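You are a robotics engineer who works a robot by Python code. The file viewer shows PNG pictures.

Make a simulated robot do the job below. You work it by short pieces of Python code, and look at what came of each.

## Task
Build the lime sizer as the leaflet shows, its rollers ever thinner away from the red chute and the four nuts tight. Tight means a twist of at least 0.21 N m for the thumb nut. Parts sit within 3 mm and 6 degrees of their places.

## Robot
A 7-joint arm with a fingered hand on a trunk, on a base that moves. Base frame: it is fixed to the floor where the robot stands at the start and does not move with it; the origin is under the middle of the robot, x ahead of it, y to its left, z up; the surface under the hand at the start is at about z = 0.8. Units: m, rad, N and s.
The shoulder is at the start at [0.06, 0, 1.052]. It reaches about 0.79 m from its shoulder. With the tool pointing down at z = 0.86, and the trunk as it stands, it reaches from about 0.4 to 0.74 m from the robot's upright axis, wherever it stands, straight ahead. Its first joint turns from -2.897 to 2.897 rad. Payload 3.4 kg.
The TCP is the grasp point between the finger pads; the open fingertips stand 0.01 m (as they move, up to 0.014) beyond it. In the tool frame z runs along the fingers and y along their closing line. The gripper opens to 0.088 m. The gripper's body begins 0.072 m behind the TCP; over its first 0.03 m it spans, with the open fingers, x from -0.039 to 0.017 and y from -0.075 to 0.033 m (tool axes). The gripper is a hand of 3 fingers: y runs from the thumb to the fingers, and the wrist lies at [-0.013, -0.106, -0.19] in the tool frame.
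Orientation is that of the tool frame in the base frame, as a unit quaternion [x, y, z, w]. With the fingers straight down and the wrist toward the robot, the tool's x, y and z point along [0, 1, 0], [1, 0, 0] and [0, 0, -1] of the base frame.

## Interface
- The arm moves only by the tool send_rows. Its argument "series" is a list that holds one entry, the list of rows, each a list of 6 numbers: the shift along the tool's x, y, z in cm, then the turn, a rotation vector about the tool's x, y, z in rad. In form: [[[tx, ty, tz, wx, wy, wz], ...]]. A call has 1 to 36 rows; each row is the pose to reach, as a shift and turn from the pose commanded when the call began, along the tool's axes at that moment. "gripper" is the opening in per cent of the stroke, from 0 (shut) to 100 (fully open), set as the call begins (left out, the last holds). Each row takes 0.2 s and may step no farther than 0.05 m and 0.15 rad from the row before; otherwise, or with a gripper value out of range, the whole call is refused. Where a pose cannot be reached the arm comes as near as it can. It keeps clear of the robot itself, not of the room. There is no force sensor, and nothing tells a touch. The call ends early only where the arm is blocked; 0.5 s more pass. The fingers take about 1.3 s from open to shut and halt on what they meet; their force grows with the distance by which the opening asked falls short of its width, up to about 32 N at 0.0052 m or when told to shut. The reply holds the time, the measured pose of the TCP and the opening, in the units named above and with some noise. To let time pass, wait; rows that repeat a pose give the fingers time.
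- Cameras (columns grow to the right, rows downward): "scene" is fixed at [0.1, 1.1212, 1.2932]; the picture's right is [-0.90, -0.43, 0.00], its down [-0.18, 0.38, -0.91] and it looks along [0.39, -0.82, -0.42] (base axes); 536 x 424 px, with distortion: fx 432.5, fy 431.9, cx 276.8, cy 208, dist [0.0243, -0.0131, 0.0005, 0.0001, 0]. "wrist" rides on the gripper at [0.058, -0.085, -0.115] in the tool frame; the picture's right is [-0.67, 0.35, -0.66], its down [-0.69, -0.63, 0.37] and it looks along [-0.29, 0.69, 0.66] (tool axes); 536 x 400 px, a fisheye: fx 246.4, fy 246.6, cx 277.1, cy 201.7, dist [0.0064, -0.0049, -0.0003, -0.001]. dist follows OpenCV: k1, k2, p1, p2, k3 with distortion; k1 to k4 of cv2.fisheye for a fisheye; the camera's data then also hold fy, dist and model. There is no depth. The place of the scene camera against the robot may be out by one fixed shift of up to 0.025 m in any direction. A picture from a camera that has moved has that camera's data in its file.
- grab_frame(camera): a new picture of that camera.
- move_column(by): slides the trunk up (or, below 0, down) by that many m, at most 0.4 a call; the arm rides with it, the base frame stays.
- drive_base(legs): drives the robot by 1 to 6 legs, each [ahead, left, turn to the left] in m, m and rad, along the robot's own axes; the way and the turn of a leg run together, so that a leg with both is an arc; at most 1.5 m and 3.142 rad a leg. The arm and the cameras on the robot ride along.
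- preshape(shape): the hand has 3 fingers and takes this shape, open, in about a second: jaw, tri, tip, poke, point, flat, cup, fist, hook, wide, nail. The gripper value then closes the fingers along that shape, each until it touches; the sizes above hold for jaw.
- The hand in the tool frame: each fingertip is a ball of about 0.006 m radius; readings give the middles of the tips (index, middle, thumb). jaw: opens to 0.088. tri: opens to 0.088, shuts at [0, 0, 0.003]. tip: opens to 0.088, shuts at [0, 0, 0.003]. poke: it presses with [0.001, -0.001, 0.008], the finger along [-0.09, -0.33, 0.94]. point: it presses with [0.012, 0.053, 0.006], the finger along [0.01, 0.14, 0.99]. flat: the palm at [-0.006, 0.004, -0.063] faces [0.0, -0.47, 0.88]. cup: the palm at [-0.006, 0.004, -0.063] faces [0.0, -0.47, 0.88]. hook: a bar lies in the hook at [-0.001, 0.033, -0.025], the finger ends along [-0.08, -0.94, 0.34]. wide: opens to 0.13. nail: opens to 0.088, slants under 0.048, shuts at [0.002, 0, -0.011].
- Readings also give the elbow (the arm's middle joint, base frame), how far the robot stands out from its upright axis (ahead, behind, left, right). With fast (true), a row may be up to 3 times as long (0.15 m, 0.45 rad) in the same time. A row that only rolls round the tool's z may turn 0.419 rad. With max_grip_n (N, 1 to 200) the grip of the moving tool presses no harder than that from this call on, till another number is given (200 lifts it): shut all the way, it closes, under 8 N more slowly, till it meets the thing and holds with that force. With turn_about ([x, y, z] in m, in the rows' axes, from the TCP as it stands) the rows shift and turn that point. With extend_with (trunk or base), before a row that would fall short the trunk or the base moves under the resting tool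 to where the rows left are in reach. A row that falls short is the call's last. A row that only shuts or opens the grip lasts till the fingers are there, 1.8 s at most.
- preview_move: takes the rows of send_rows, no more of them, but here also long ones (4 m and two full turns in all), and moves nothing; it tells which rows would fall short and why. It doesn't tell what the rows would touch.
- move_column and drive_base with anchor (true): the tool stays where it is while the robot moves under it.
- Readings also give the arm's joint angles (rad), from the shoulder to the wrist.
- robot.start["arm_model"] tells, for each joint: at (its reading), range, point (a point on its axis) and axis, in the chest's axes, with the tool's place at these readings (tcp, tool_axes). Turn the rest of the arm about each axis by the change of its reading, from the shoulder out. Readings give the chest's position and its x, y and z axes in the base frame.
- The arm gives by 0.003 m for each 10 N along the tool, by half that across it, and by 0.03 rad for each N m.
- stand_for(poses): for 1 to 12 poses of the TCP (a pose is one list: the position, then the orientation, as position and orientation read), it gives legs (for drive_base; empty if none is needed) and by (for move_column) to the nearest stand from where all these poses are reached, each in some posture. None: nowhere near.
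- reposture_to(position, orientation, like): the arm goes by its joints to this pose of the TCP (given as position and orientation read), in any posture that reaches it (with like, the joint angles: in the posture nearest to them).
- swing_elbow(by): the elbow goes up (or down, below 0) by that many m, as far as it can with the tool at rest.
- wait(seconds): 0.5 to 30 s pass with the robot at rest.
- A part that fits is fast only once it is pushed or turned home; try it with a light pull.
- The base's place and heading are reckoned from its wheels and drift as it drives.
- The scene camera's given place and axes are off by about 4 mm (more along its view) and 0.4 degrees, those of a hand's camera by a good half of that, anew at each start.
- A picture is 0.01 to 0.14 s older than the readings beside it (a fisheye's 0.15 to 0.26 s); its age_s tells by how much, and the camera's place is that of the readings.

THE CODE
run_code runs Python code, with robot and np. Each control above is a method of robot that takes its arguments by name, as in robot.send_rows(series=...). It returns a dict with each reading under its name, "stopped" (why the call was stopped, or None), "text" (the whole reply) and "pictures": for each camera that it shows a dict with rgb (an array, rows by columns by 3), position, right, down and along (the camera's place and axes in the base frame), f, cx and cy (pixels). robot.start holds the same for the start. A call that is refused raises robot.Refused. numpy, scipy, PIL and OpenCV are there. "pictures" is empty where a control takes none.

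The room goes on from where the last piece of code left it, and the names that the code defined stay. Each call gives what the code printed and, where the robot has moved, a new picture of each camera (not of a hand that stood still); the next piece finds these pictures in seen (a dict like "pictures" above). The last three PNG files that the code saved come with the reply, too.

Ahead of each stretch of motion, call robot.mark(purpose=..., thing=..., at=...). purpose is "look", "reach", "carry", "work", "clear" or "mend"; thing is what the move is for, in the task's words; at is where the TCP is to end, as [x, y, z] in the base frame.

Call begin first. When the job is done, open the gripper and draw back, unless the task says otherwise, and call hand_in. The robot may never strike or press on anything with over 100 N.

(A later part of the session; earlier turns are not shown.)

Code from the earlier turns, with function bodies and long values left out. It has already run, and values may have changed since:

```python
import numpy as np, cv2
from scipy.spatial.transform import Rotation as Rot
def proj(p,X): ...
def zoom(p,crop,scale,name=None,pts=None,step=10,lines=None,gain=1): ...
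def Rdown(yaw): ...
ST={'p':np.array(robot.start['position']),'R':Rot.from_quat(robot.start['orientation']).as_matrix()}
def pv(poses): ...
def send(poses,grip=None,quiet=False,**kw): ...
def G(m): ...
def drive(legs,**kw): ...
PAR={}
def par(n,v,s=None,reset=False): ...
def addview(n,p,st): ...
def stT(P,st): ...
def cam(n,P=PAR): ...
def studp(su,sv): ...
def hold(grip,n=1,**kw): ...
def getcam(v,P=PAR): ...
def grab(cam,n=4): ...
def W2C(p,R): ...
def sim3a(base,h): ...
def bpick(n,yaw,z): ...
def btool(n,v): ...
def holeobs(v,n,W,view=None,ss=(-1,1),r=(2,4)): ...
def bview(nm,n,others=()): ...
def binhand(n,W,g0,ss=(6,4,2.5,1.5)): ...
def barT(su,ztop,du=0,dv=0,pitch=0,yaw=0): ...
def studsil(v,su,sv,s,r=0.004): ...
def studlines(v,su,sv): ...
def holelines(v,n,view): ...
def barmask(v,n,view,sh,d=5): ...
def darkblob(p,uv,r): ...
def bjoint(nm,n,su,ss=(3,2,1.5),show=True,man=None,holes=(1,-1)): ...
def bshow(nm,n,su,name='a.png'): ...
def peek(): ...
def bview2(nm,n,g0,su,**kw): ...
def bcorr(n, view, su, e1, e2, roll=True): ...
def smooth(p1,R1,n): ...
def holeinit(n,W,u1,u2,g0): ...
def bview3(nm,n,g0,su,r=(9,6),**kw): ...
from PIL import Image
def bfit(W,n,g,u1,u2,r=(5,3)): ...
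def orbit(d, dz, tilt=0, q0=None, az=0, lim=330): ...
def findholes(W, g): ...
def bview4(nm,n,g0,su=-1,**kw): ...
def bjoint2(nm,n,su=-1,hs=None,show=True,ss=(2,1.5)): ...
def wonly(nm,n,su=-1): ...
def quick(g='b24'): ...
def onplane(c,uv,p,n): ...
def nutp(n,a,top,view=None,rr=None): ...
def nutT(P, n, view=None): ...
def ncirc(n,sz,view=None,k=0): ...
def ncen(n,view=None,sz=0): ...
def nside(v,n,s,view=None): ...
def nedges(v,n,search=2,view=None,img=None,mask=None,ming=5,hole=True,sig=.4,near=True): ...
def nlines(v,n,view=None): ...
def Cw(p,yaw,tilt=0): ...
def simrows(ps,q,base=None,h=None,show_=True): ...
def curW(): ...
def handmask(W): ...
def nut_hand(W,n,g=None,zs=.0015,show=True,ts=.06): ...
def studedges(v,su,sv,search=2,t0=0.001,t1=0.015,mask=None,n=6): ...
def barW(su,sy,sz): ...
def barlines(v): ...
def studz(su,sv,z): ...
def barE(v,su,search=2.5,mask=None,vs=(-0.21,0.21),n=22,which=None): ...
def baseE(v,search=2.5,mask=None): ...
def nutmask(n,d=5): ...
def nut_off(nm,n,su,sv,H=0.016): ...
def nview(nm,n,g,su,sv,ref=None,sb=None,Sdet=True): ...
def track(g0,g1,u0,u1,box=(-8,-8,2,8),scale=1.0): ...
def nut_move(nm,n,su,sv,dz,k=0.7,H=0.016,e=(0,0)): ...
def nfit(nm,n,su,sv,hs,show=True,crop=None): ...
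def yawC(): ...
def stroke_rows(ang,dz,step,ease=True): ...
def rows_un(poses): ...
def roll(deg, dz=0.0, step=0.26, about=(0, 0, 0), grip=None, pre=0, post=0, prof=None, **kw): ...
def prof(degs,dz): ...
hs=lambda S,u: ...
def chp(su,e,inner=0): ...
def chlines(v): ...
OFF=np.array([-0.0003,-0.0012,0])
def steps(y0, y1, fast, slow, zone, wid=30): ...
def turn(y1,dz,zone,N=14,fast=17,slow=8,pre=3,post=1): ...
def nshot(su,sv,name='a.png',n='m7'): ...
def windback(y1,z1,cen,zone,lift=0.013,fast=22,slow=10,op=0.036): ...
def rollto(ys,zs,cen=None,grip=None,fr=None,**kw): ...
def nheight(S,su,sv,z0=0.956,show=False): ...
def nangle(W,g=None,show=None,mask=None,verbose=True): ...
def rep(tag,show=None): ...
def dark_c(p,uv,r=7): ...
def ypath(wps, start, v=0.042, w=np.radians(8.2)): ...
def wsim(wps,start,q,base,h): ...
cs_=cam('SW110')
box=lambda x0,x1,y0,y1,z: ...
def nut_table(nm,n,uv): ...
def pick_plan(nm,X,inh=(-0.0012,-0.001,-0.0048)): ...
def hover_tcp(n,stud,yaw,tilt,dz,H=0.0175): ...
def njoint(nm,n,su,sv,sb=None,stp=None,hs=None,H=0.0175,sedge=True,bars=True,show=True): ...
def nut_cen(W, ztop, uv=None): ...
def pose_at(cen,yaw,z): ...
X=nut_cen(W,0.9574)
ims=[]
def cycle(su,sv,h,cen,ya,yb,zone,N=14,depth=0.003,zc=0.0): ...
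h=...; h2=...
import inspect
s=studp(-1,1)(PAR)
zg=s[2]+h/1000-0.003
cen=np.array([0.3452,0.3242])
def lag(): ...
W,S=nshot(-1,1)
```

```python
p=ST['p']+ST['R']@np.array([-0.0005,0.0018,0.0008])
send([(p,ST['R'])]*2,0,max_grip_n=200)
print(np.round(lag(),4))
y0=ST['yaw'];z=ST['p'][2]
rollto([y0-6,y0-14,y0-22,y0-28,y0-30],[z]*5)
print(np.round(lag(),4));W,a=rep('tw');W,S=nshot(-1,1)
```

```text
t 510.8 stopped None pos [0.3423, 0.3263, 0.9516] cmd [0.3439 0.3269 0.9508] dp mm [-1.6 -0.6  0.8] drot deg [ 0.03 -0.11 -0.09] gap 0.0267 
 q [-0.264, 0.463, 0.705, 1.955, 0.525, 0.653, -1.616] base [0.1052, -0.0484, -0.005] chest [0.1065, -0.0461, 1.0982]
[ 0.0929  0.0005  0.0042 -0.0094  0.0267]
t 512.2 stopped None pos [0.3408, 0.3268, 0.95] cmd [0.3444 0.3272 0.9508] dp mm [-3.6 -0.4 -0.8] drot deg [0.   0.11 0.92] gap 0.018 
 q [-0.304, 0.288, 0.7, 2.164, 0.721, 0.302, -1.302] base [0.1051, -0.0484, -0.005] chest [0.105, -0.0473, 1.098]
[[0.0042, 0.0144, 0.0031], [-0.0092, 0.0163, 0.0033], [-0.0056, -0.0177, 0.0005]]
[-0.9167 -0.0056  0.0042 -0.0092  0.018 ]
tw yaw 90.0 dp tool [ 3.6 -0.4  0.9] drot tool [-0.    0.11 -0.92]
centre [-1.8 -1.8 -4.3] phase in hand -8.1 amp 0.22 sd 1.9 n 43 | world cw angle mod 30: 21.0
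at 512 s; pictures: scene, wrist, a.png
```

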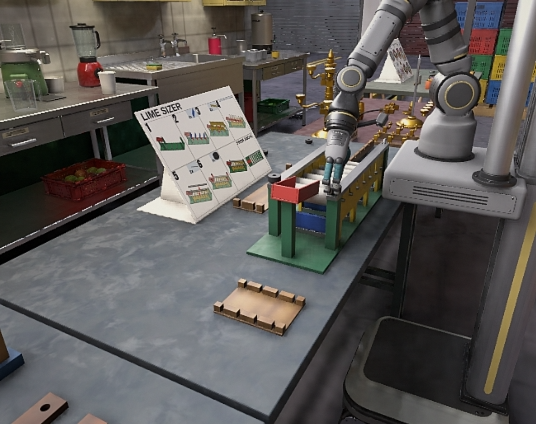

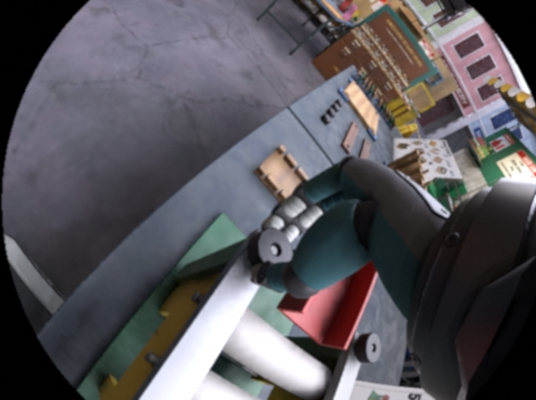

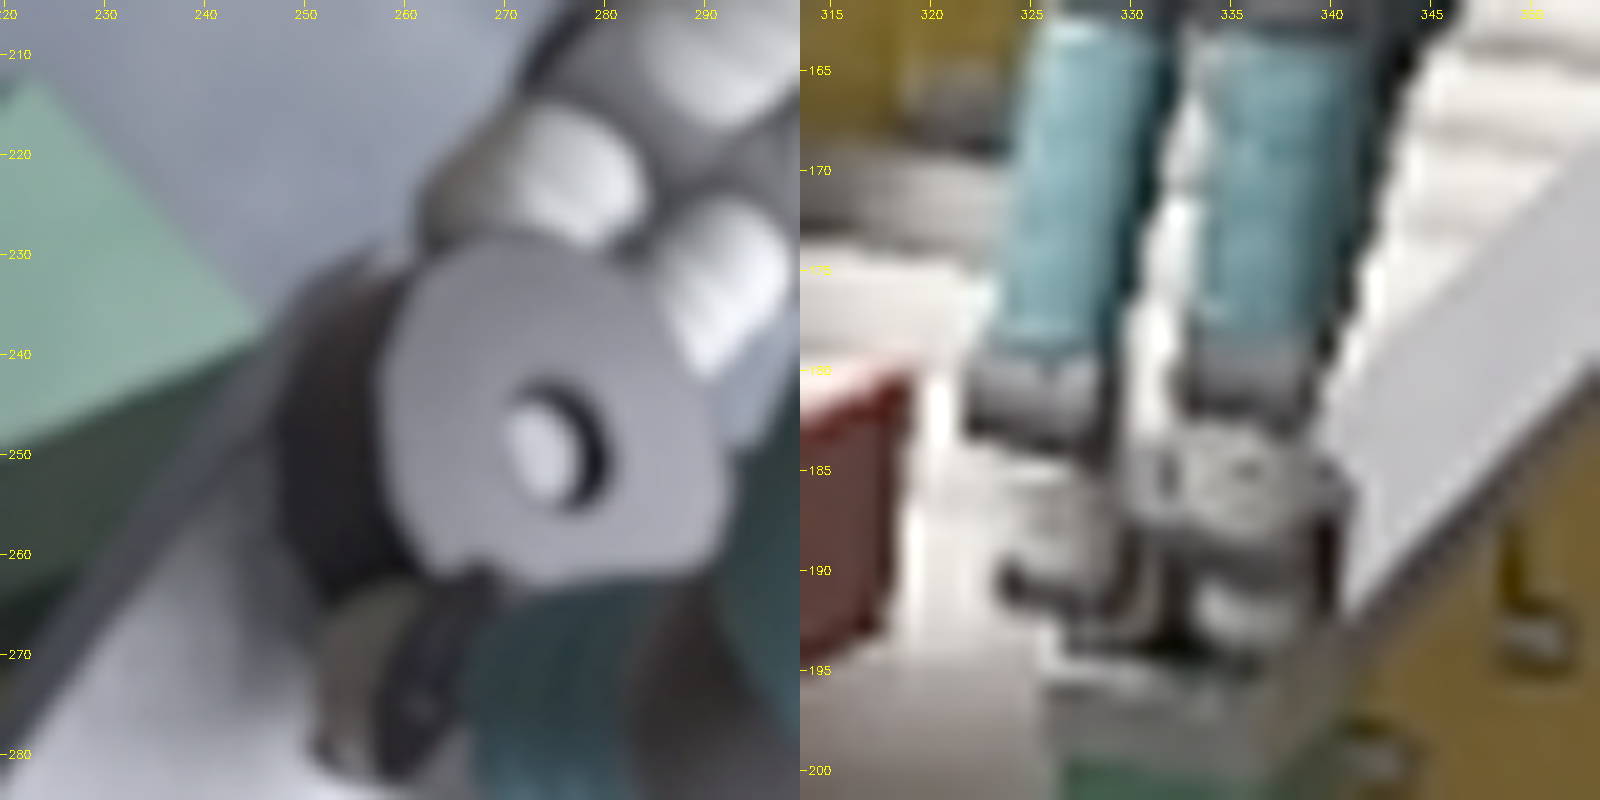

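```python
y0=ST['yaw'];z=ST['p'][2]
rollto([y0-5,y0-10],[z]*2)
print(np.round(lag(),4));W,a=rep('tw2',show='b.png')
```

```text
t 513.0 stopped None pos [0.3407, 0.3262, 0.9511] cmd [0.3446 0.3272 0.9508] dp mm [-3.9 -1.   0.3] drot deg [0.01 0.11 0.71] gap 0.0178 
 q [-0.419, 0.236, 0.618, 2.208, 0.703, 0.194, -1.089] base [0.1052, -0.0484, -0.005] chest [0.1051, -0.0473, 1.0981]
[[0.0042, 0.0144, 0.0031], [-0.0092, 0.0163, 0.0033], [-0.0058, -0.0193, 0.0021]]
[-0.7106 -0.0058  0.0042 -0.0092  0.0178]
tw2 yaw 80.0 dp tool [ 3.7 -1.7 -0.2] drot tool [ 0.01  0.11 -0.71]
centre [-1.1 -0.8 -4.1] phase in hand 12.8 amp 0.11 sd 2.1 n 44 | world cw angle mod 30: 22.1
at 513 s; pictures: scene, wrist, b.png
```

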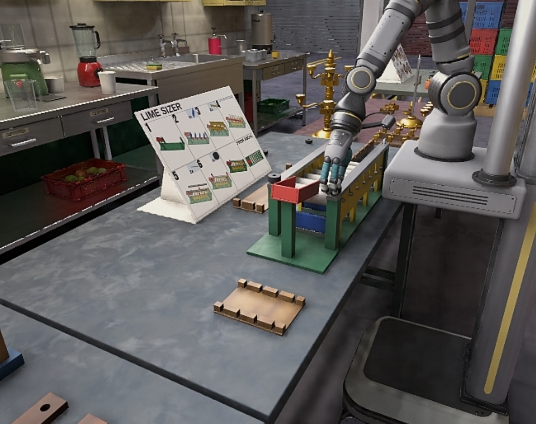

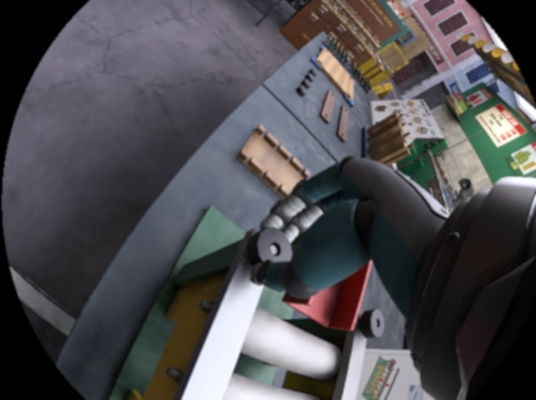

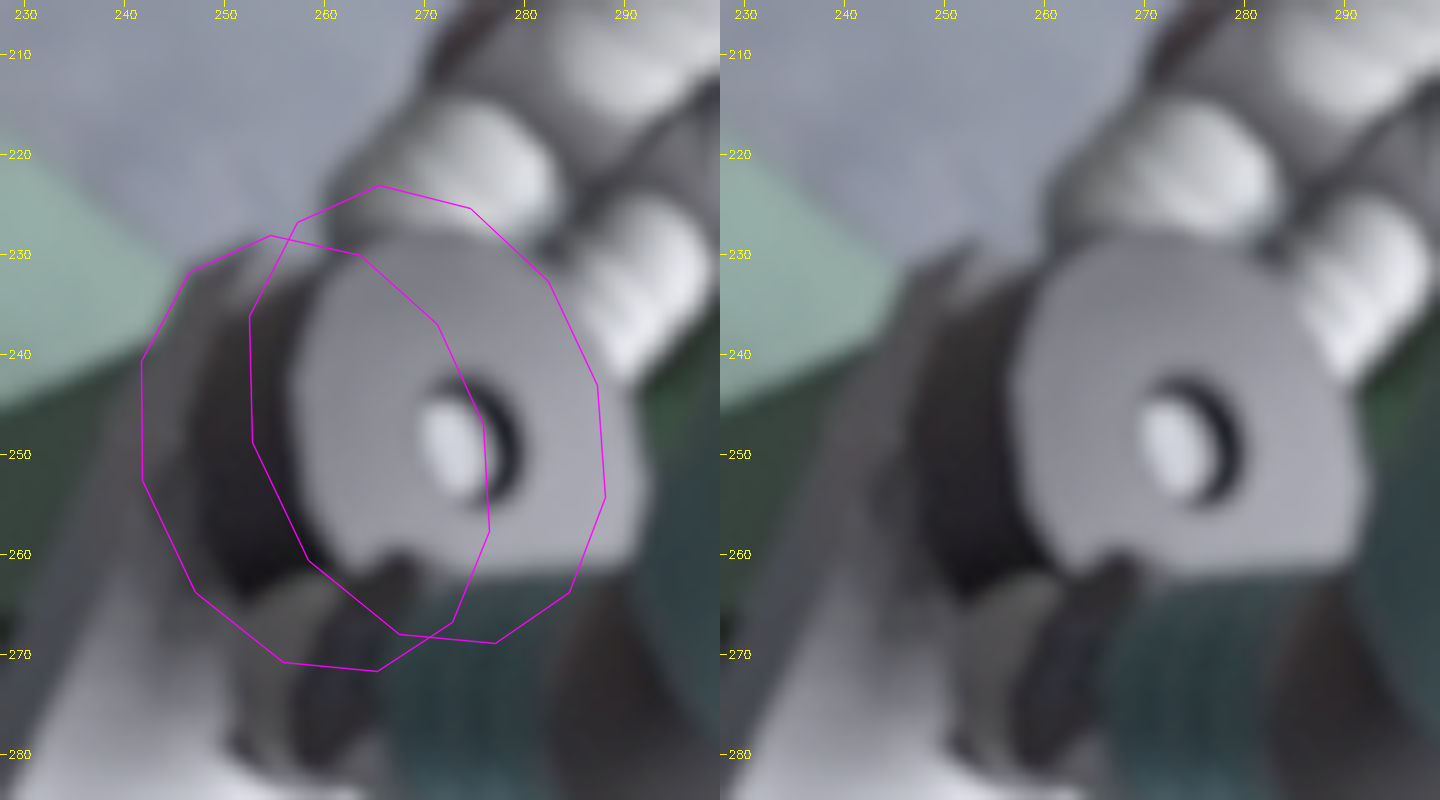

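```python
robot.mark(purpose='clear',thing='thumb nut on the near stud by the chute',at=[float(x) for x in ST['p']])
hold(G(0.040),1);W,a=rep('open',show='b.png')
R_,o=stT(PAR,7);print(R_,o)
sh=R_@(np.array(ST['r']['chest position']))+o;print('chest world',sh)
for n,X in (('a',(0.7894,-0.2194)),('c',(0.696,-0.422))):
    d=np.array(X)-sh[:2];print(n,np.linalg.norm(d),np.degrees(np.arctan2(d[1],d[0])))
for su,sv in((1,-1),(-1,-1)):print(studp(su,sv)(PAR))
```

```text
t 514.6 stopped None pos [0.3441, 0.3264, 0.9514] cmd [0.3446 0.3272 0.9508] dp mm [-0.5 -0.8  0.6] drot deg [ 0.12  0.1  -0.1 ] gap 0.0398 
 q [-0.431, 0.232, 0.602, 2.206, 0.695, 0.19, -1.07] base [0.1052, -0.0484, -0.005] chest [0.1052, -0.0479, 1.0979]
open yaw 80.0 dp tool [ 0.4 -0.9 -0.6] drot tool [-0.1   0.12  0.1 ]
centre [-0.8 -0.  -3.8] phase in hand 3.9 amp 0.19 sd 0.8 n 89 | world cw angle mod 30: 14.0
[[ 0.9998 -0.0182  0.    ]
 [ 0.0182  0.9998  0.    ]
 [ 0.      0.      1.    ]] [ 0.0064 -0.0023  0.0001]
chest world [ 0.1124 -0.0483  1.098 ]
a 0.6982744224991375 -14.18701291271735
c 0.6929959206023218 -32.636561974397125
[ 0.472  -0.0815  0.9512]
[ 0.3316 -0.0772  0.9512]
at 515 s; pictures: scene, wrist, b.png
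```

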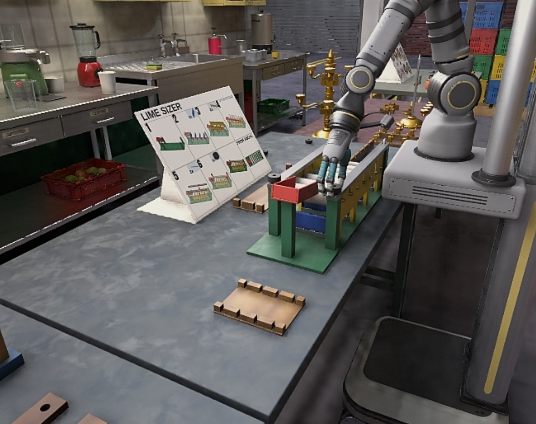

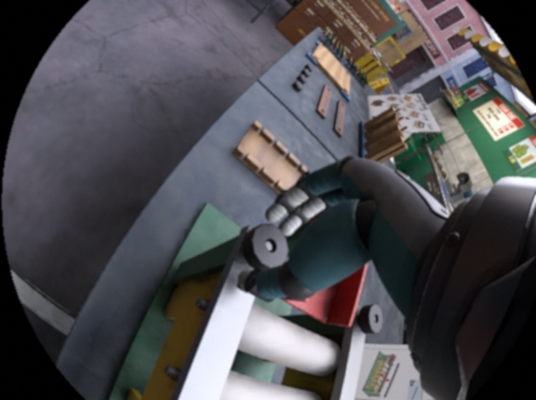

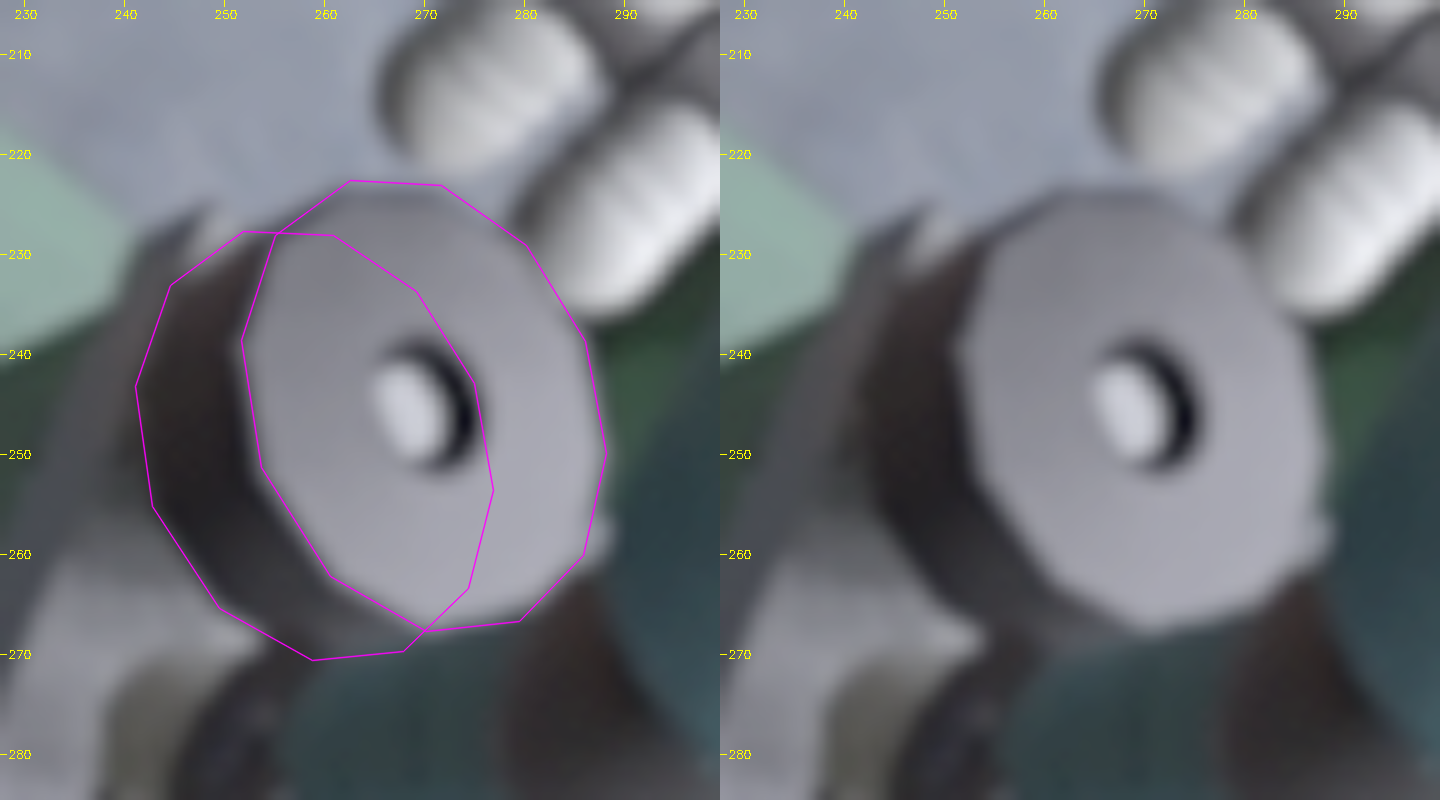

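```python
p0,y0=curW();print(p0,y0)
XA=np.array([0.7894,-0.2194,0.8175])
wps=[(p0+[0,0,0.035],y0,0.018),(np.array([0.42,0.27,1.02]),55),(np.array([0.56,0.04,1.02]),15),(np.array([0.67,-0.15,1.0]),-8),(np.array([0.775,-0.215,0.90]),-15,0.035,2),(XA+[0.001,0,0.024],-15,0.022,2)]
ps=ypath(wps,(p0,y0));print(len(ps));Q=simrows(ps,ST['q']);print(np.round(Q[::2],2));print(pv(ps))
```

```text
[0.345  0.3312 0.951 ] 81.04361759058278
26
  q [ 0.23  1.16 -0.16  1.01  0.41  0.31 -0.31] err 0.0001 step 0.19 margin [2.36 0.9  1.96 0.24 2.17 1.65 1.93] elbow zmin 1.17
[[-0.43  0.23  0.6   2.21  0.7   0.19 -1.07]
 [-0.48  0.17  0.55  2.19  0.64  0.26 -0.99]
 [-0.5   0.05  0.45  2.21  0.53  0.31 -0.76]
 [-0.45 -0.05  0.38  2.23  0.31  0.32 -0.39]
 [-0.35 -0.12  0.28  2.31  0.31  0.33 -0.36]
 [-0.23 -0.14  0.17  2.32  0.28  0.32 -0.35]
 [-0.11 -0.08  0.09  2.27  0.23  0.32 -0.3 ]
 [-0.02  0.03 -0.01  2.16  0.26  0.32 -0.35]
 [ 0.07  0.2  -0.09  1.99  0.31  0.33 -0.4 ]
 [ 0.14  0.39 -0.14  1.77  0.34  0.35 -0.38]
 [ 0.19  0.64 -0.14  1.54  0.38  0.32 -0.38]
 [ 0.2   0.9  -0.16  1.26  0.39  0.33 -0.33]
 [ 0.22  1.07 -0.16  1.09  0.4   0.32 -0.31]
 [ 0.23  1.16 -0.16  1.01  0.41  0.31 -0.31]]
every row is in reach
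fingertips at the last pose, as now bent (base frame): [[0.807, -0.235, 0.838], [0.803, -0.248, 0.837], [0.754, -0.226, 0.836]]
at 515 s; pictures: scene, wrist
```

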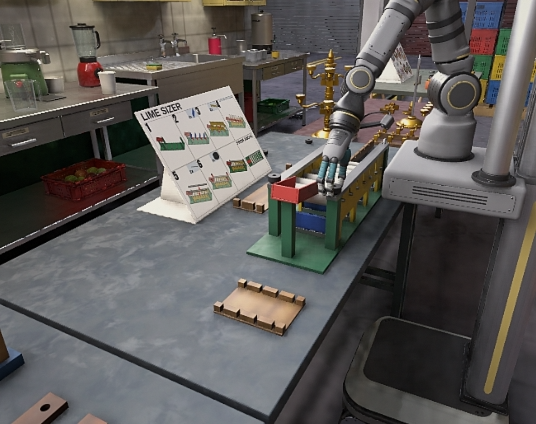

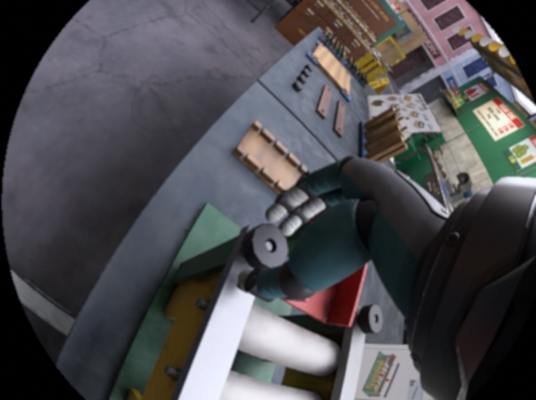

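```python
robot.mark(purpose='reach',thing='third thumb nut',at=[float(x) for x in ps[-1][0]])
send(ps,G(0.043))
W=grab('wrist',8);S=grab('scene',10);addview('W115',W,7)
print('nut2 height',nheight(S,-1,1,0.954),'nut1',nheight(S,1,1,0.954))
u=proj(cam('W115'),XA);print(u)
a=zoom(W,(190,190,330,330),6,None,step=10,gain=1.4)
u1,v1=proj(cs_,studp(-1,1)(PAR)).astype(int);u2,v2=proj(cs_,studp(1,1)(PAR)).astype(int)
Image.fromarray(np.hstack([zoom(S,(u-14,v-12,u+14,v+16),25,None,step=5,gain=1.4) for u,v in((u1,v1),(u2,v2))])).save('b.png');Image.fromarray(a).save('a.png')
```

```text
t 520.8 stopped None pos [0.7815, -0.2317, 0.8389] cmd [ 0.7799 -0.2314  0.8414] dp mm [ 1.6 -0.3 -2.5] drot deg [0.3  0.16 0.11] gap 0.0419 
 q [0.248, 1.169, -0.126, 0.993, 0.351, 0.319, -0.278] base [0.1052, -0.0484, -0.005] chest [0.1058, -0.0473, 1.0986]
nut2 height 3.485890634029598 nut1 2.711225193810507
[245.0949 256.2839]
at 521 s; pictures: scene, wrist, b.png, a.png
```

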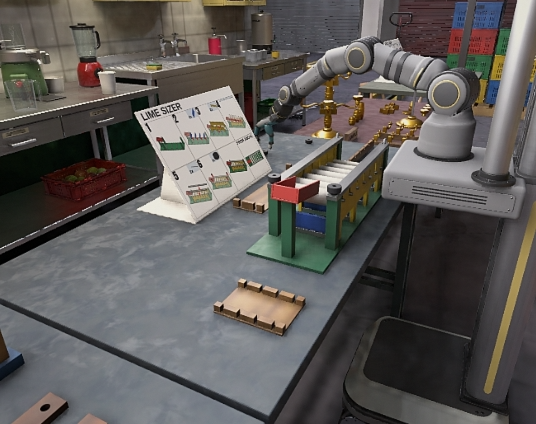

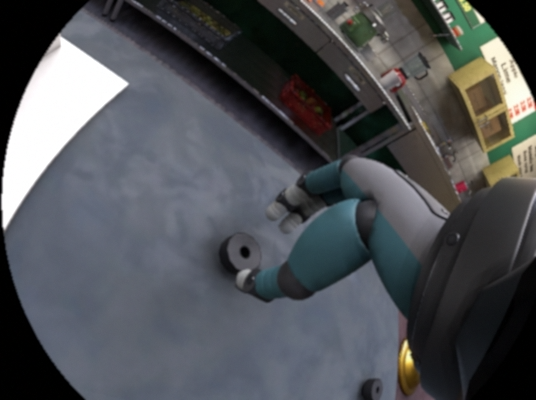

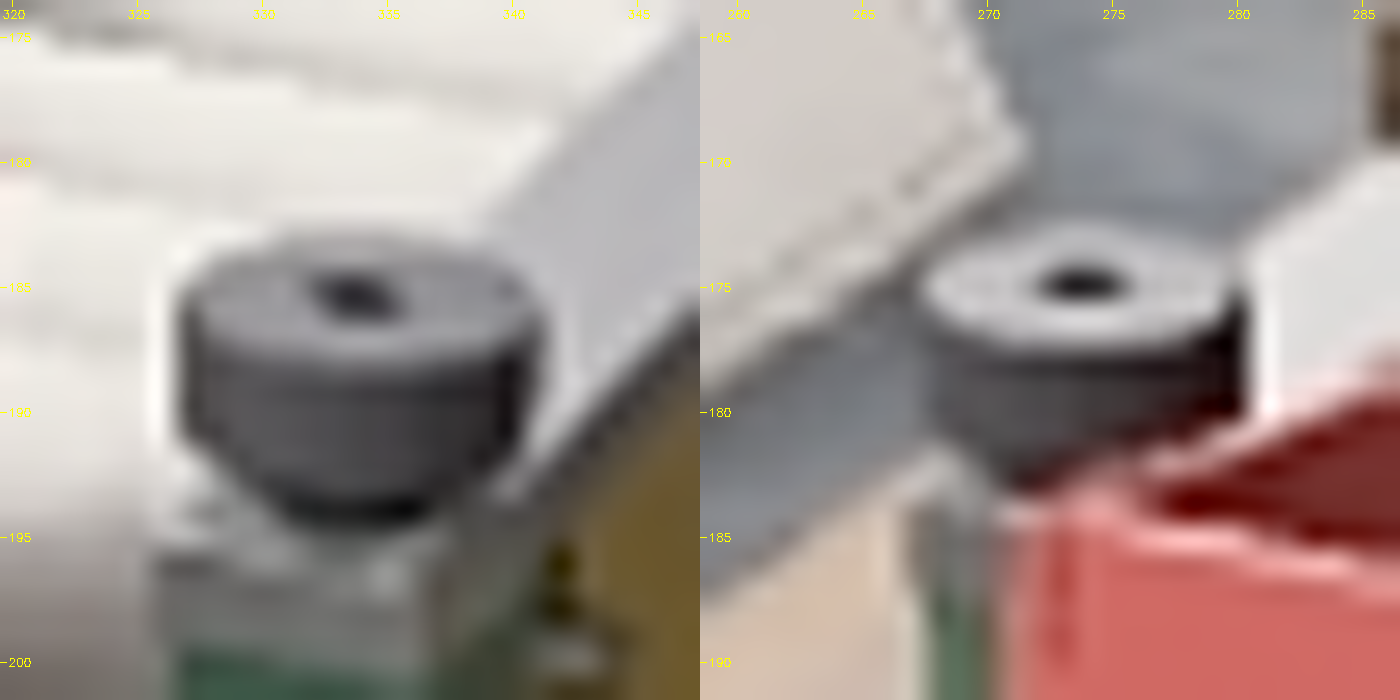

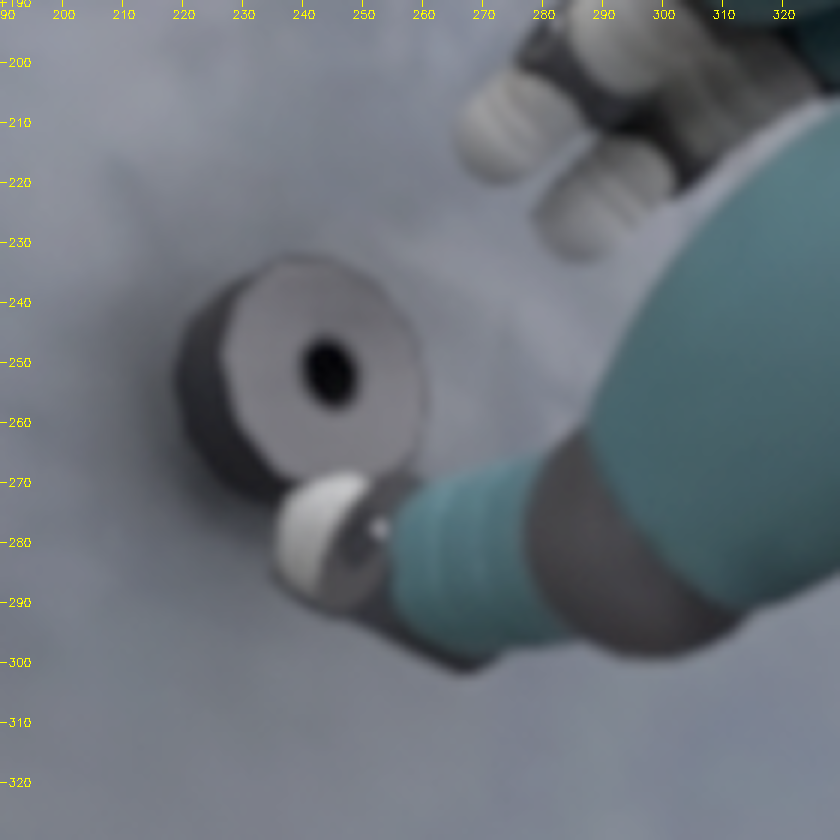

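```python
X=nut_table('W115','na',(244.5,252));pp=pick_plan('W115',X);print(pp,ST['p'],pp-ST['p'])
zoom(W,(205,220,285,290),10,'a.png',step=10,gain=1.4,lines=nlines('W115','na'))
print(pv([(pp,ST['R'])]))
```

```text
rms 0.364
na [ 0.7925 -0.2181  0.8177] tool [ 0.7927 -0.2206  0.8383] in tool mm [ 2.2 -1.4 20.6]
[ 0.7823 -0.2283  0.8142] [ 0.7799 -0.2314  0.8414] [ 0.0024  0.003  -0.0272]
every row is in reach
fingertips at the last pose, as now bent (base frame): [[0.81, -0.232, 0.811], [0.807, -0.245, 0.81], [0.756, -0.221, 0.809]]
at 521 s; pictures: scene, wrist, a.png
```

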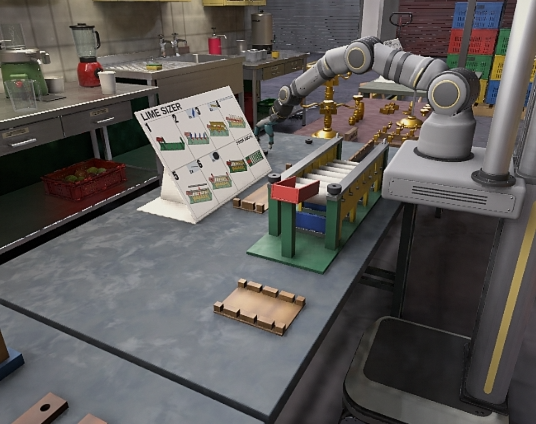

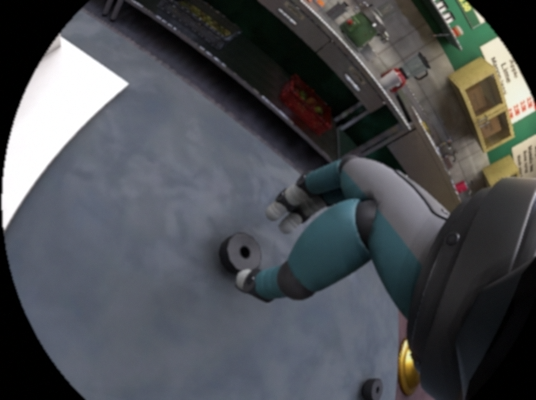

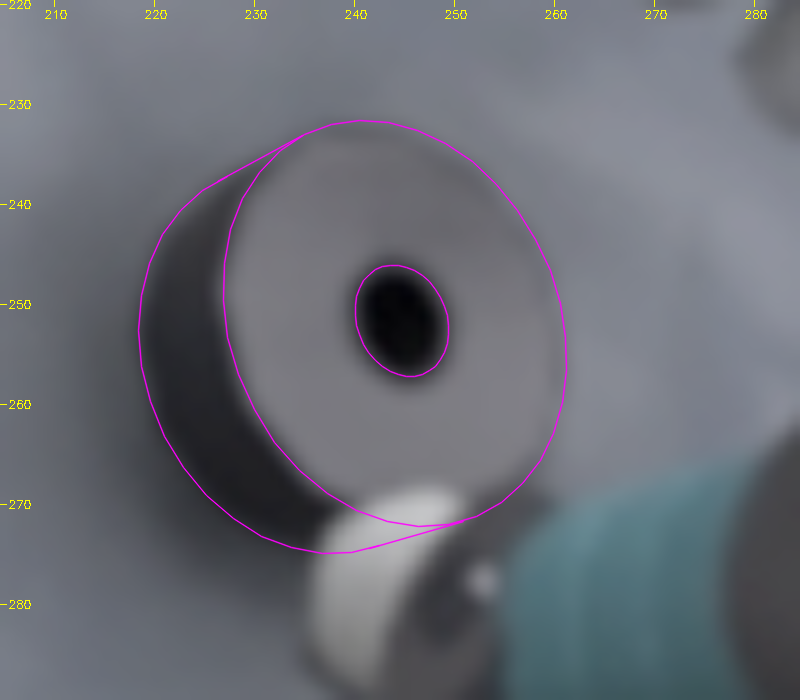

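```python
pp=pp+[0,0,0.0005]
robot.mark(purpose='reach',thing='third thumb nut',at=[float(x) for x in pp])
p0=ST['p'].copy();R0=ST['R']
send([(np.r_[p0[:2]+f*(pp[:2]-p0[:2]),p0[2]+g*(pp[2]-p0[2])],R0) for f,g in((.6,.2),(1,.55),(1,.85),(1,1))])
W=grab('wrist',6);nut_hand(W,'m14',g=np.array([-0.0012,-0.001,-0.0048,0,0,0]),ts=.02)
```

```text
t 522.0 stopped None pos [0.7826, -0.229, 0.8111] cmd [ 0.7823 -0.2283  0.8147] dp mm [ 0.3 -0.7 -3.6] drot deg [0.23 0.25 0.11] gap 0.0419 
 q [0.244, 1.246, -0.12, 0.944, 0.351, 0.291, -0.271] base [0.1052, -0.0484, -0.005] chest [0.1058, -0.0474, 1.0986]
rms 0.461
m14 [-3.8  0.6 -2.1] [1.6 0.7] sd [0.4 0.7 0.9] [0.8 0.7] bottom [-3.7  0.2  9.4]
at 522 s; pictures: scene, wrist, a.png
```

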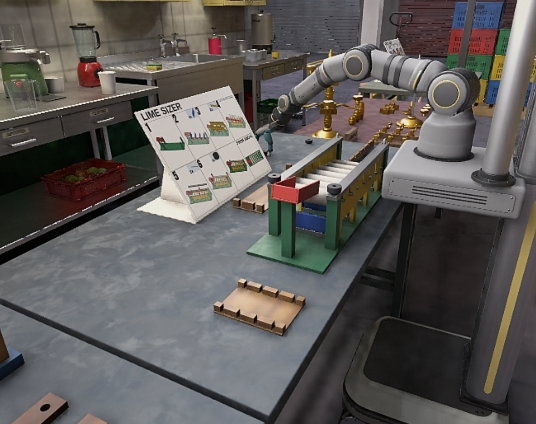

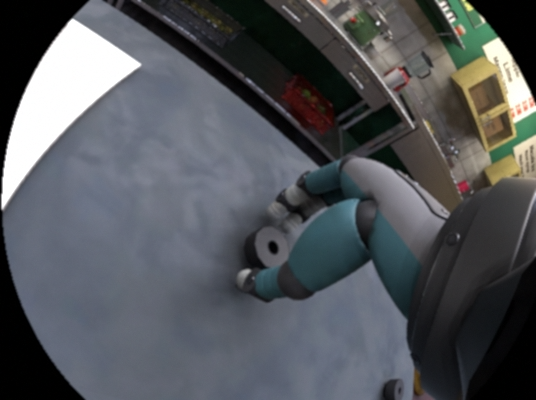

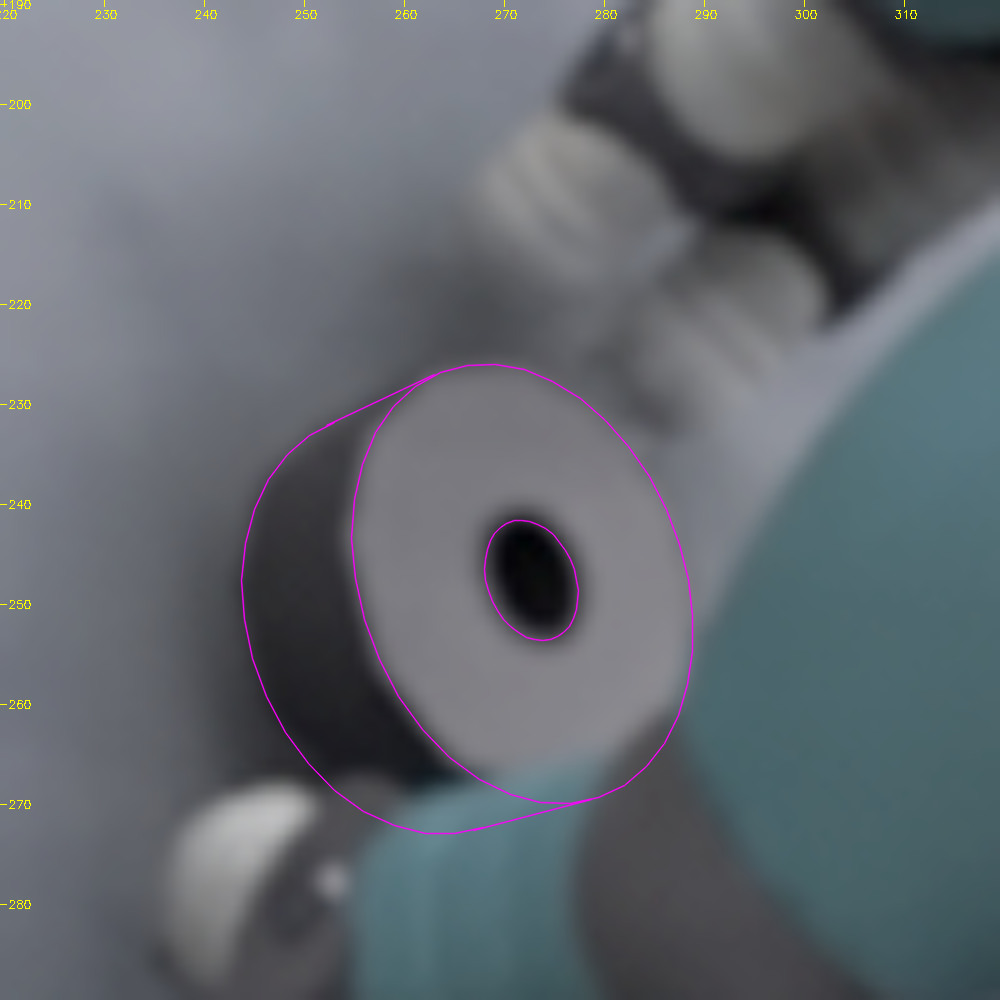

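```python
hold(0,2,max_grip_n=13);print(ST['r']['fingertips'])
W=grab('wrist',8);nut_hand(W,'m14',g=np.array([-0.0012,-0.001,-0.0048,0,0,0]))
print(proj(getcam('tool'),np.array([-0.0012,-0.001,-0.0048])))
```

```text
t 523.5 stopped None pos [0.7826, -0.229, 0.8111] cmd [ 0.7823 -0.2283  0.8147] dp mm [ 0.3 -0.7 -3.6] drot deg [0.23 0.25 0.11] gap 0.0227 
 q [0.244, 1.246, -0.12, 0.944, 0.351, 0.29, -0.272] base [0.1052, -0.0484, -0.005] chest [0.1058, -0.0474, 1.0986]
[[0.0047, 0.016, 0.0023], [-0.0098, 0.017, 0.0035], [0.0002, -0.0194, 0.0019]]
rms 0.397
m14 [-4.7  0.7 -4.5] [2.7 0.3] sd [0.5 0.8 1. ] [1.  0.9] bottom [-4.6  0.1  6.9]
[271.8196 245.8015]
at 524 s; pictures: scene, wrist, a.png
```

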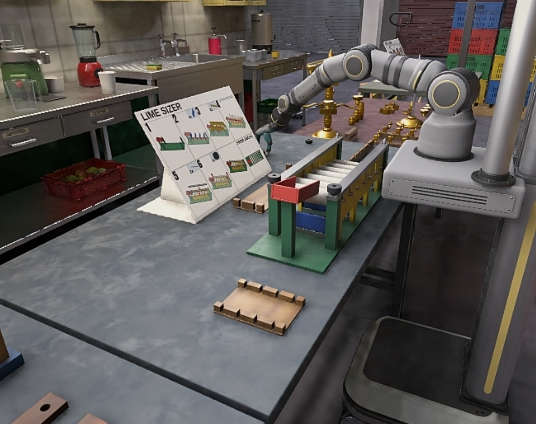

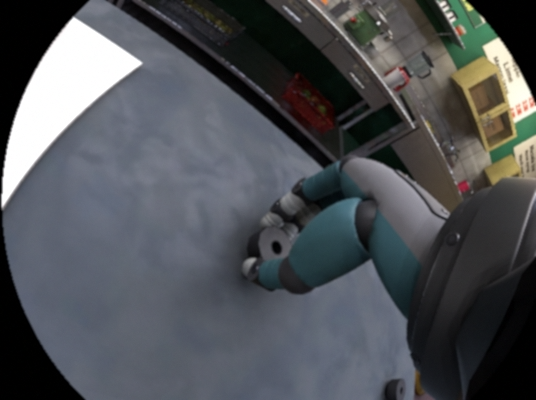

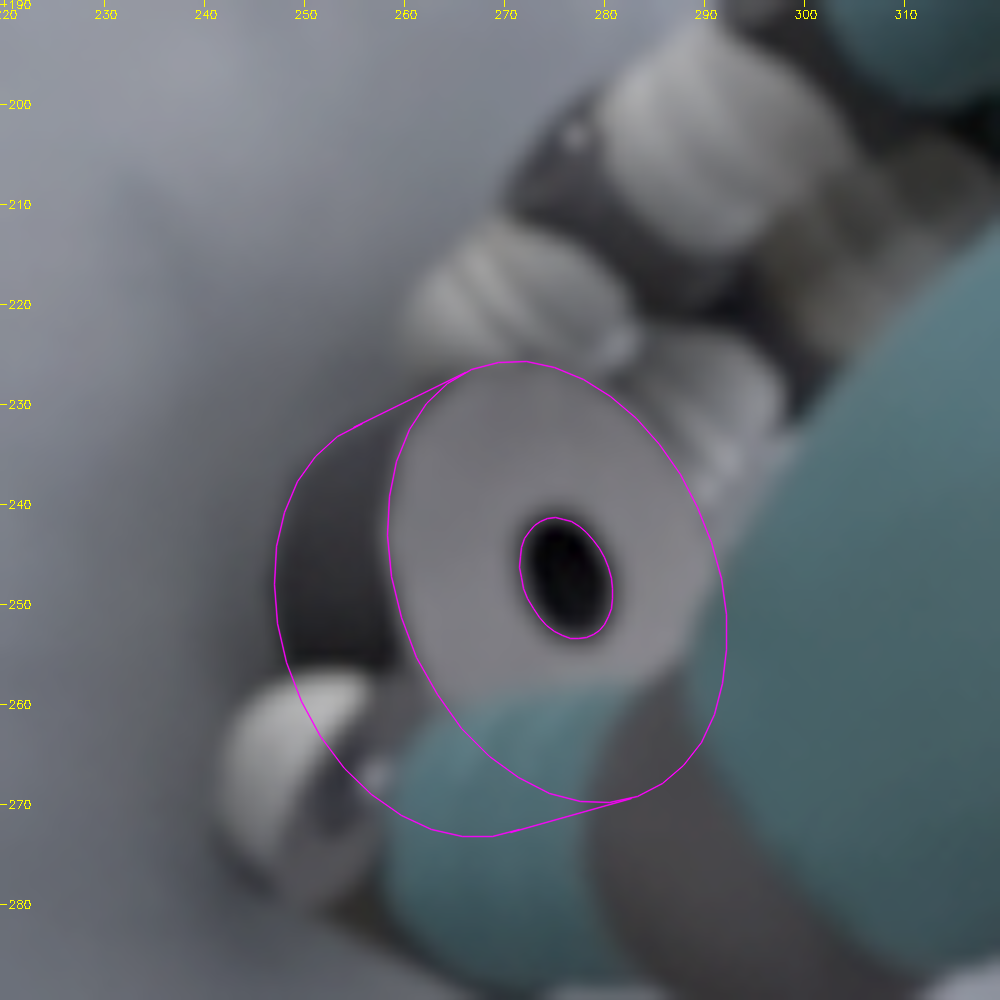

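```python
s3=studp(1,-1)(PAR);XC=np.array([0.696,-0.422,0.8175])
def strokesim(base,hh,stud,q0,ya,yb,ystart):
    # from ystart to yb then back to ya
    ys=list(np.arange(ystart,yb-1,-6.0))+list(np.arange(yb,ya+1,6.0))+list(np.arange(ya,yb-1,-6.0))
    ps=[(np.r_[stud[:2],0.953],Rdown(y)) for y in ys]
    Q=simrows(ps,q0,base,hh);d=np.abs(np.diff(Q,axis=0)).max(1);print('   max step at yaw',ys[int(d[1:].argmax())+1],d[1:].max().round(2));return Q
for base,hh in (((0.04,-0.14,0.013),1.05),((0.035,-0.14,0.013),1.05),((0.035,-0.14,0.013),1.07),((0.03,-0.14,0.013),1.098)):
    print(base,hh)
    q=wsim([(s3+[0,0,0.03],50)],(np.array([0.6,-0.2,1.0]),0),np.array([0,0.4,0,1.8,0,0.3,0.]),base,hh)
    Q=strokesim(base,hh,s3,q,180,-164,50)
    q=wsim([(np.array([0.65,-0.36,0.98]),-26),(np.r_[XC[:2],0.812],-26,0.04,2)],(s3+[0,0,0.06],0),np.array([0,0.1,0,2.0,0,0.3,0.]),base,hh)
```

```text
(0.04, -0.14, 0.013) 1.05
  q [ 0.6   0.    0.48  2.14  0.79  0.77 -1.5 ] err 0.0001 step 0.36 margin [2.26 1.47 2.08 0.42 2.07 1.24 1.51] elbow zmin 1.29
  q [ 2.24 -1.    1.95  1.36  0.56  1.92  2.53] err 0.0001 step 0.36 margin [0.62 0.25 0.61 0.21 1.99 0.   0.14] elbow zmin 1.14
   max step at yaw 6.0 0.36
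  q [ 0.4   1.21 -0.17  0.85  0.29  0.42 -0.17] err 0.0001 step 0.32 margin [2.46 0.85 2.3  0.32 2.57 1.45 2.68] elbow zmin 1.11
(0.035, -0.14, 0.013) 1.05
  q [ 0.61  0.02  0.51  2.12  0.78  0.76 -1.48] err 0.0001 step 0.35 margin [2.25 1.49 2.06 0.45 2.08 1.24 1.52] elbow zmin 1.29
  q [ 2.28 -0.98  1.99  1.33  0.54  1.92  2.55] err 0.0001 step 0.37 margin [0.59 0.3  0.57 0.22 2.   0.   0.17] elbow zmin 1.15
   max step at yaw 0.0 0.37
  q [ 0.4   1.24 -0.17  0.79  0.28  0.44 -0.14] err 0.0001 step 0.31 margin [2.46 0.82 2.31 0.34 2.59 1.44 2.69] elbow zmin 1.10
(0.035, -0.14, 0.013) 1.07
  q [ 0.73  0.07  0.63  2.15  0.79  0.7  -1.53] err 0.0001 step 0.36 margin [2.14 1.54 1.94 0.42 2.07 1.31 1.48] elbow zmin 1.31
  q [ 2.28 -1.01  2.02  1.35  0.55  1.87  2.56] err 0.0001 step 0.51 margin [0.58 0.37 0.55 0.2  1.96 0.07 0.25] elbow zmin 1.18
   max step at yaw 10.0 0.51
  q [ 0.41  1.29 -0.14  0.76  0.25  0.42 -0.13] err 0.0001 step 0.35 margin [2.45 0.77 2.34 0.3  2.62 1.49 2.65] elbow zmin 1.11
(0.03, -0.14, 0.013) 1.098
  q [ 0.95  0.21  0.89  2.16  0.7   0.57 -1.51] err 0.0001 step 0.37 margin [1.91 1.66 1.68 0.41 2.16 1.44 1.49] elbow zmin 1.33
  q [-0.72  0.92 -0.83  1.34  0.41  1.76  2.7 ] err 0.0001 step 0.81 margin [1.63 1.13 1.6  0.2  1.91 0.24 0.28] elbow zmin 1.24
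   max step at yaw 10.0 0.81
  q [ 0.44  1.41 -0.09  0.63  0.15  0.43 -0.07] err 0.0001 step 0.42 margin [2.42 0.65 2.41 0.27 2.55 1.55 2.58] elbow zmin 1.11
at 524 s; pictures: none, as the robot has not moved
```

```python
p0,y0=curW();dB=np.array([-0.0726,-0.086,0])
T=hover_tcp('m14',s3,50,0,0.020);pre=T-dB+[0,0,0.04];print(T,pre)
wps=[(p0+[0,0,0.03],y0,0.016,2),(np.array([0.76,-0.205,0.92]),-10,0.035,1),(np.array([0.66,-0.14,1.01]),12),(pre,50)]
ps=ypath(wps,(p0,y0,2));print(len(ps));Q=simrows(ps,ST['q']);t=pv(ps);print(t)
if t.startswith('every'):
    robot.mark(purpose='carry',thing='third thumb nut',at=[float(x) for x in W2C(T,Rdown(50))[0]])
    send(ps);print(ST['r']['fingertips'])
    W=grab('wrist',8);nut_hand(W,'m15',g=PAR['m14'])
```

```text
[ 0.4686 -0.0785  0.9842] [0.5412 0.0075 1.0242]
15
  q [ 0.76  0.    0.64  2.16  0.81  0.76 -1.53] err 0.0001 step 0.16 margin [2.09 0.81 1.93 0.4  2.05 1.25 1.48] elbow zmin 1.16
every row is in reach
fingertips at the last pose, as now bent (base frame): [[0.542, 0.014, 1.02], [0.554, 0.005, 1.02], [0.523, -0.016, 1.021]]
t 527.2 stopped None pos [0.5327, 0.0008, 1.0231] cmd [0.535  0.0001 1.024 ] dp mm [-2.3  0.7 -0.9] drot deg [-0.04 -0.11  0.08] gap 0.0209 
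 q [0.654, 0.0, 0.534, 2.168, 0.815, 0.759, -1.529] base [0.1052, -0.0484, -0.005] chest [0.1057, -0.0476, 1.0991]
[[0.0054, 0.0147, 0.0027], [-0.01, 0.0169, 0.0033], [0.0003, -0.0178, 0.0022]]
rms 0.457
m15 [-5.9  1.3 -4.5] [0.3 1.7] sd [0.5 0.7 0.9] [1.2 1. ] bottom [-5.6  1.3  7. ]
at 527 s; pictures: scene, wrist, a.png
```

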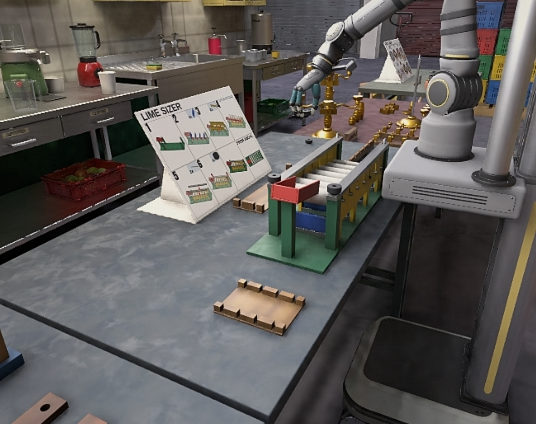

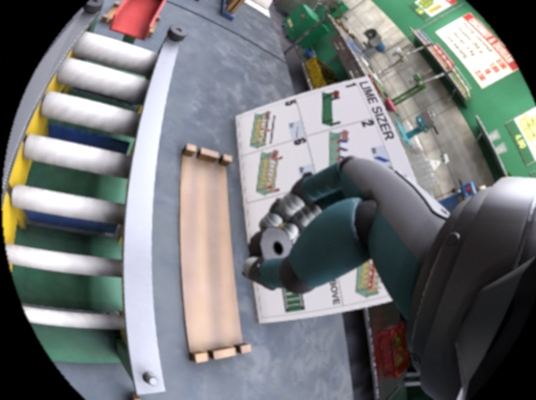

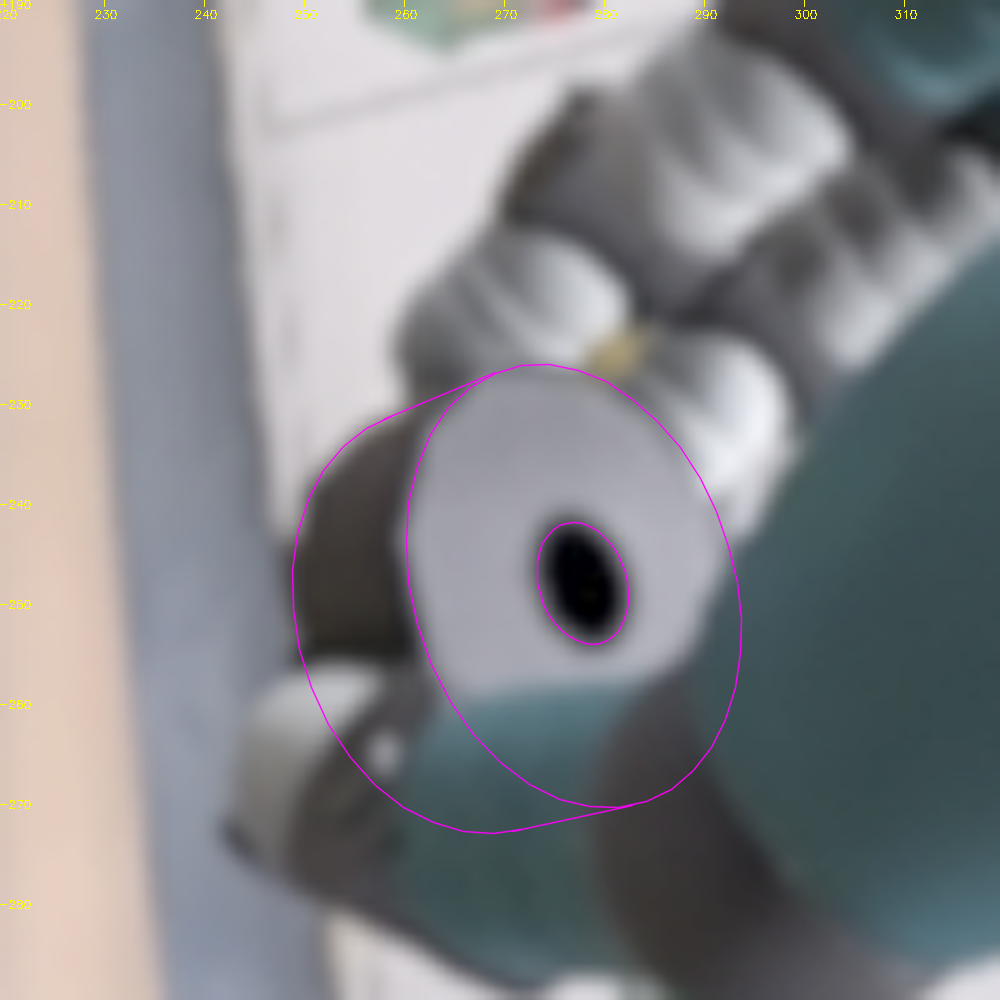

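```python
hd=0.013;leg=[float(dB[0]*np.cos(hd)+dB[1]*np.sin(hd)),float(-dB[0]*np.sin(hd)+dB[1]*np.cos(hd)),0.0];print(leg)
drive([leg])
par('st8',PAR['st7'].copy(),[.01,.01,.02,.002],reset=True);ST['st']=8
print(ST['r']['fingertips'],curW())
W=grab('wrist',8);S=grab('scene',10);nut_hand(W,'m16',g=PAR['m15'],show=False);addview('W116',W,8)
zoom(W,(0,0,536,400),2.5,'a.png',step=50,lines=barlines('W116',1)+barlines('W116',-1)+studlines('W116',1,-1)+studlines('W116',-1,-1)+studlines('W116',1,1))
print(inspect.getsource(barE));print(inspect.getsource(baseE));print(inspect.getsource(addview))
```

```text
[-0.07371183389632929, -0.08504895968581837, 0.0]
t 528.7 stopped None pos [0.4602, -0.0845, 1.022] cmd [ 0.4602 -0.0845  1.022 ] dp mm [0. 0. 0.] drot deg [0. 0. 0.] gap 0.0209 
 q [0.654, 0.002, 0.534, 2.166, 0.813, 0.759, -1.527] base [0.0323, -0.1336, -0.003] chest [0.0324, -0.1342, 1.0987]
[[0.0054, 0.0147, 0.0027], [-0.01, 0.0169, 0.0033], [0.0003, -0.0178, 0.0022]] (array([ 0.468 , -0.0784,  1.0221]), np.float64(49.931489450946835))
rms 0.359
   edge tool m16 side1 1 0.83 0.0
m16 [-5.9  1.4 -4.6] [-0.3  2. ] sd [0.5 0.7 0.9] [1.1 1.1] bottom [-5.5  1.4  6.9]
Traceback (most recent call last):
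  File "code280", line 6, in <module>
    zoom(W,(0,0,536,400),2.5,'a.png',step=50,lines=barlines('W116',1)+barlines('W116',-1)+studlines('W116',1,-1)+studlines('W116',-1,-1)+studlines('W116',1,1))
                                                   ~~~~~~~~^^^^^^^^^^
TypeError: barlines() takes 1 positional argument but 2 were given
at 529 s; pictures: scene, wrist
```

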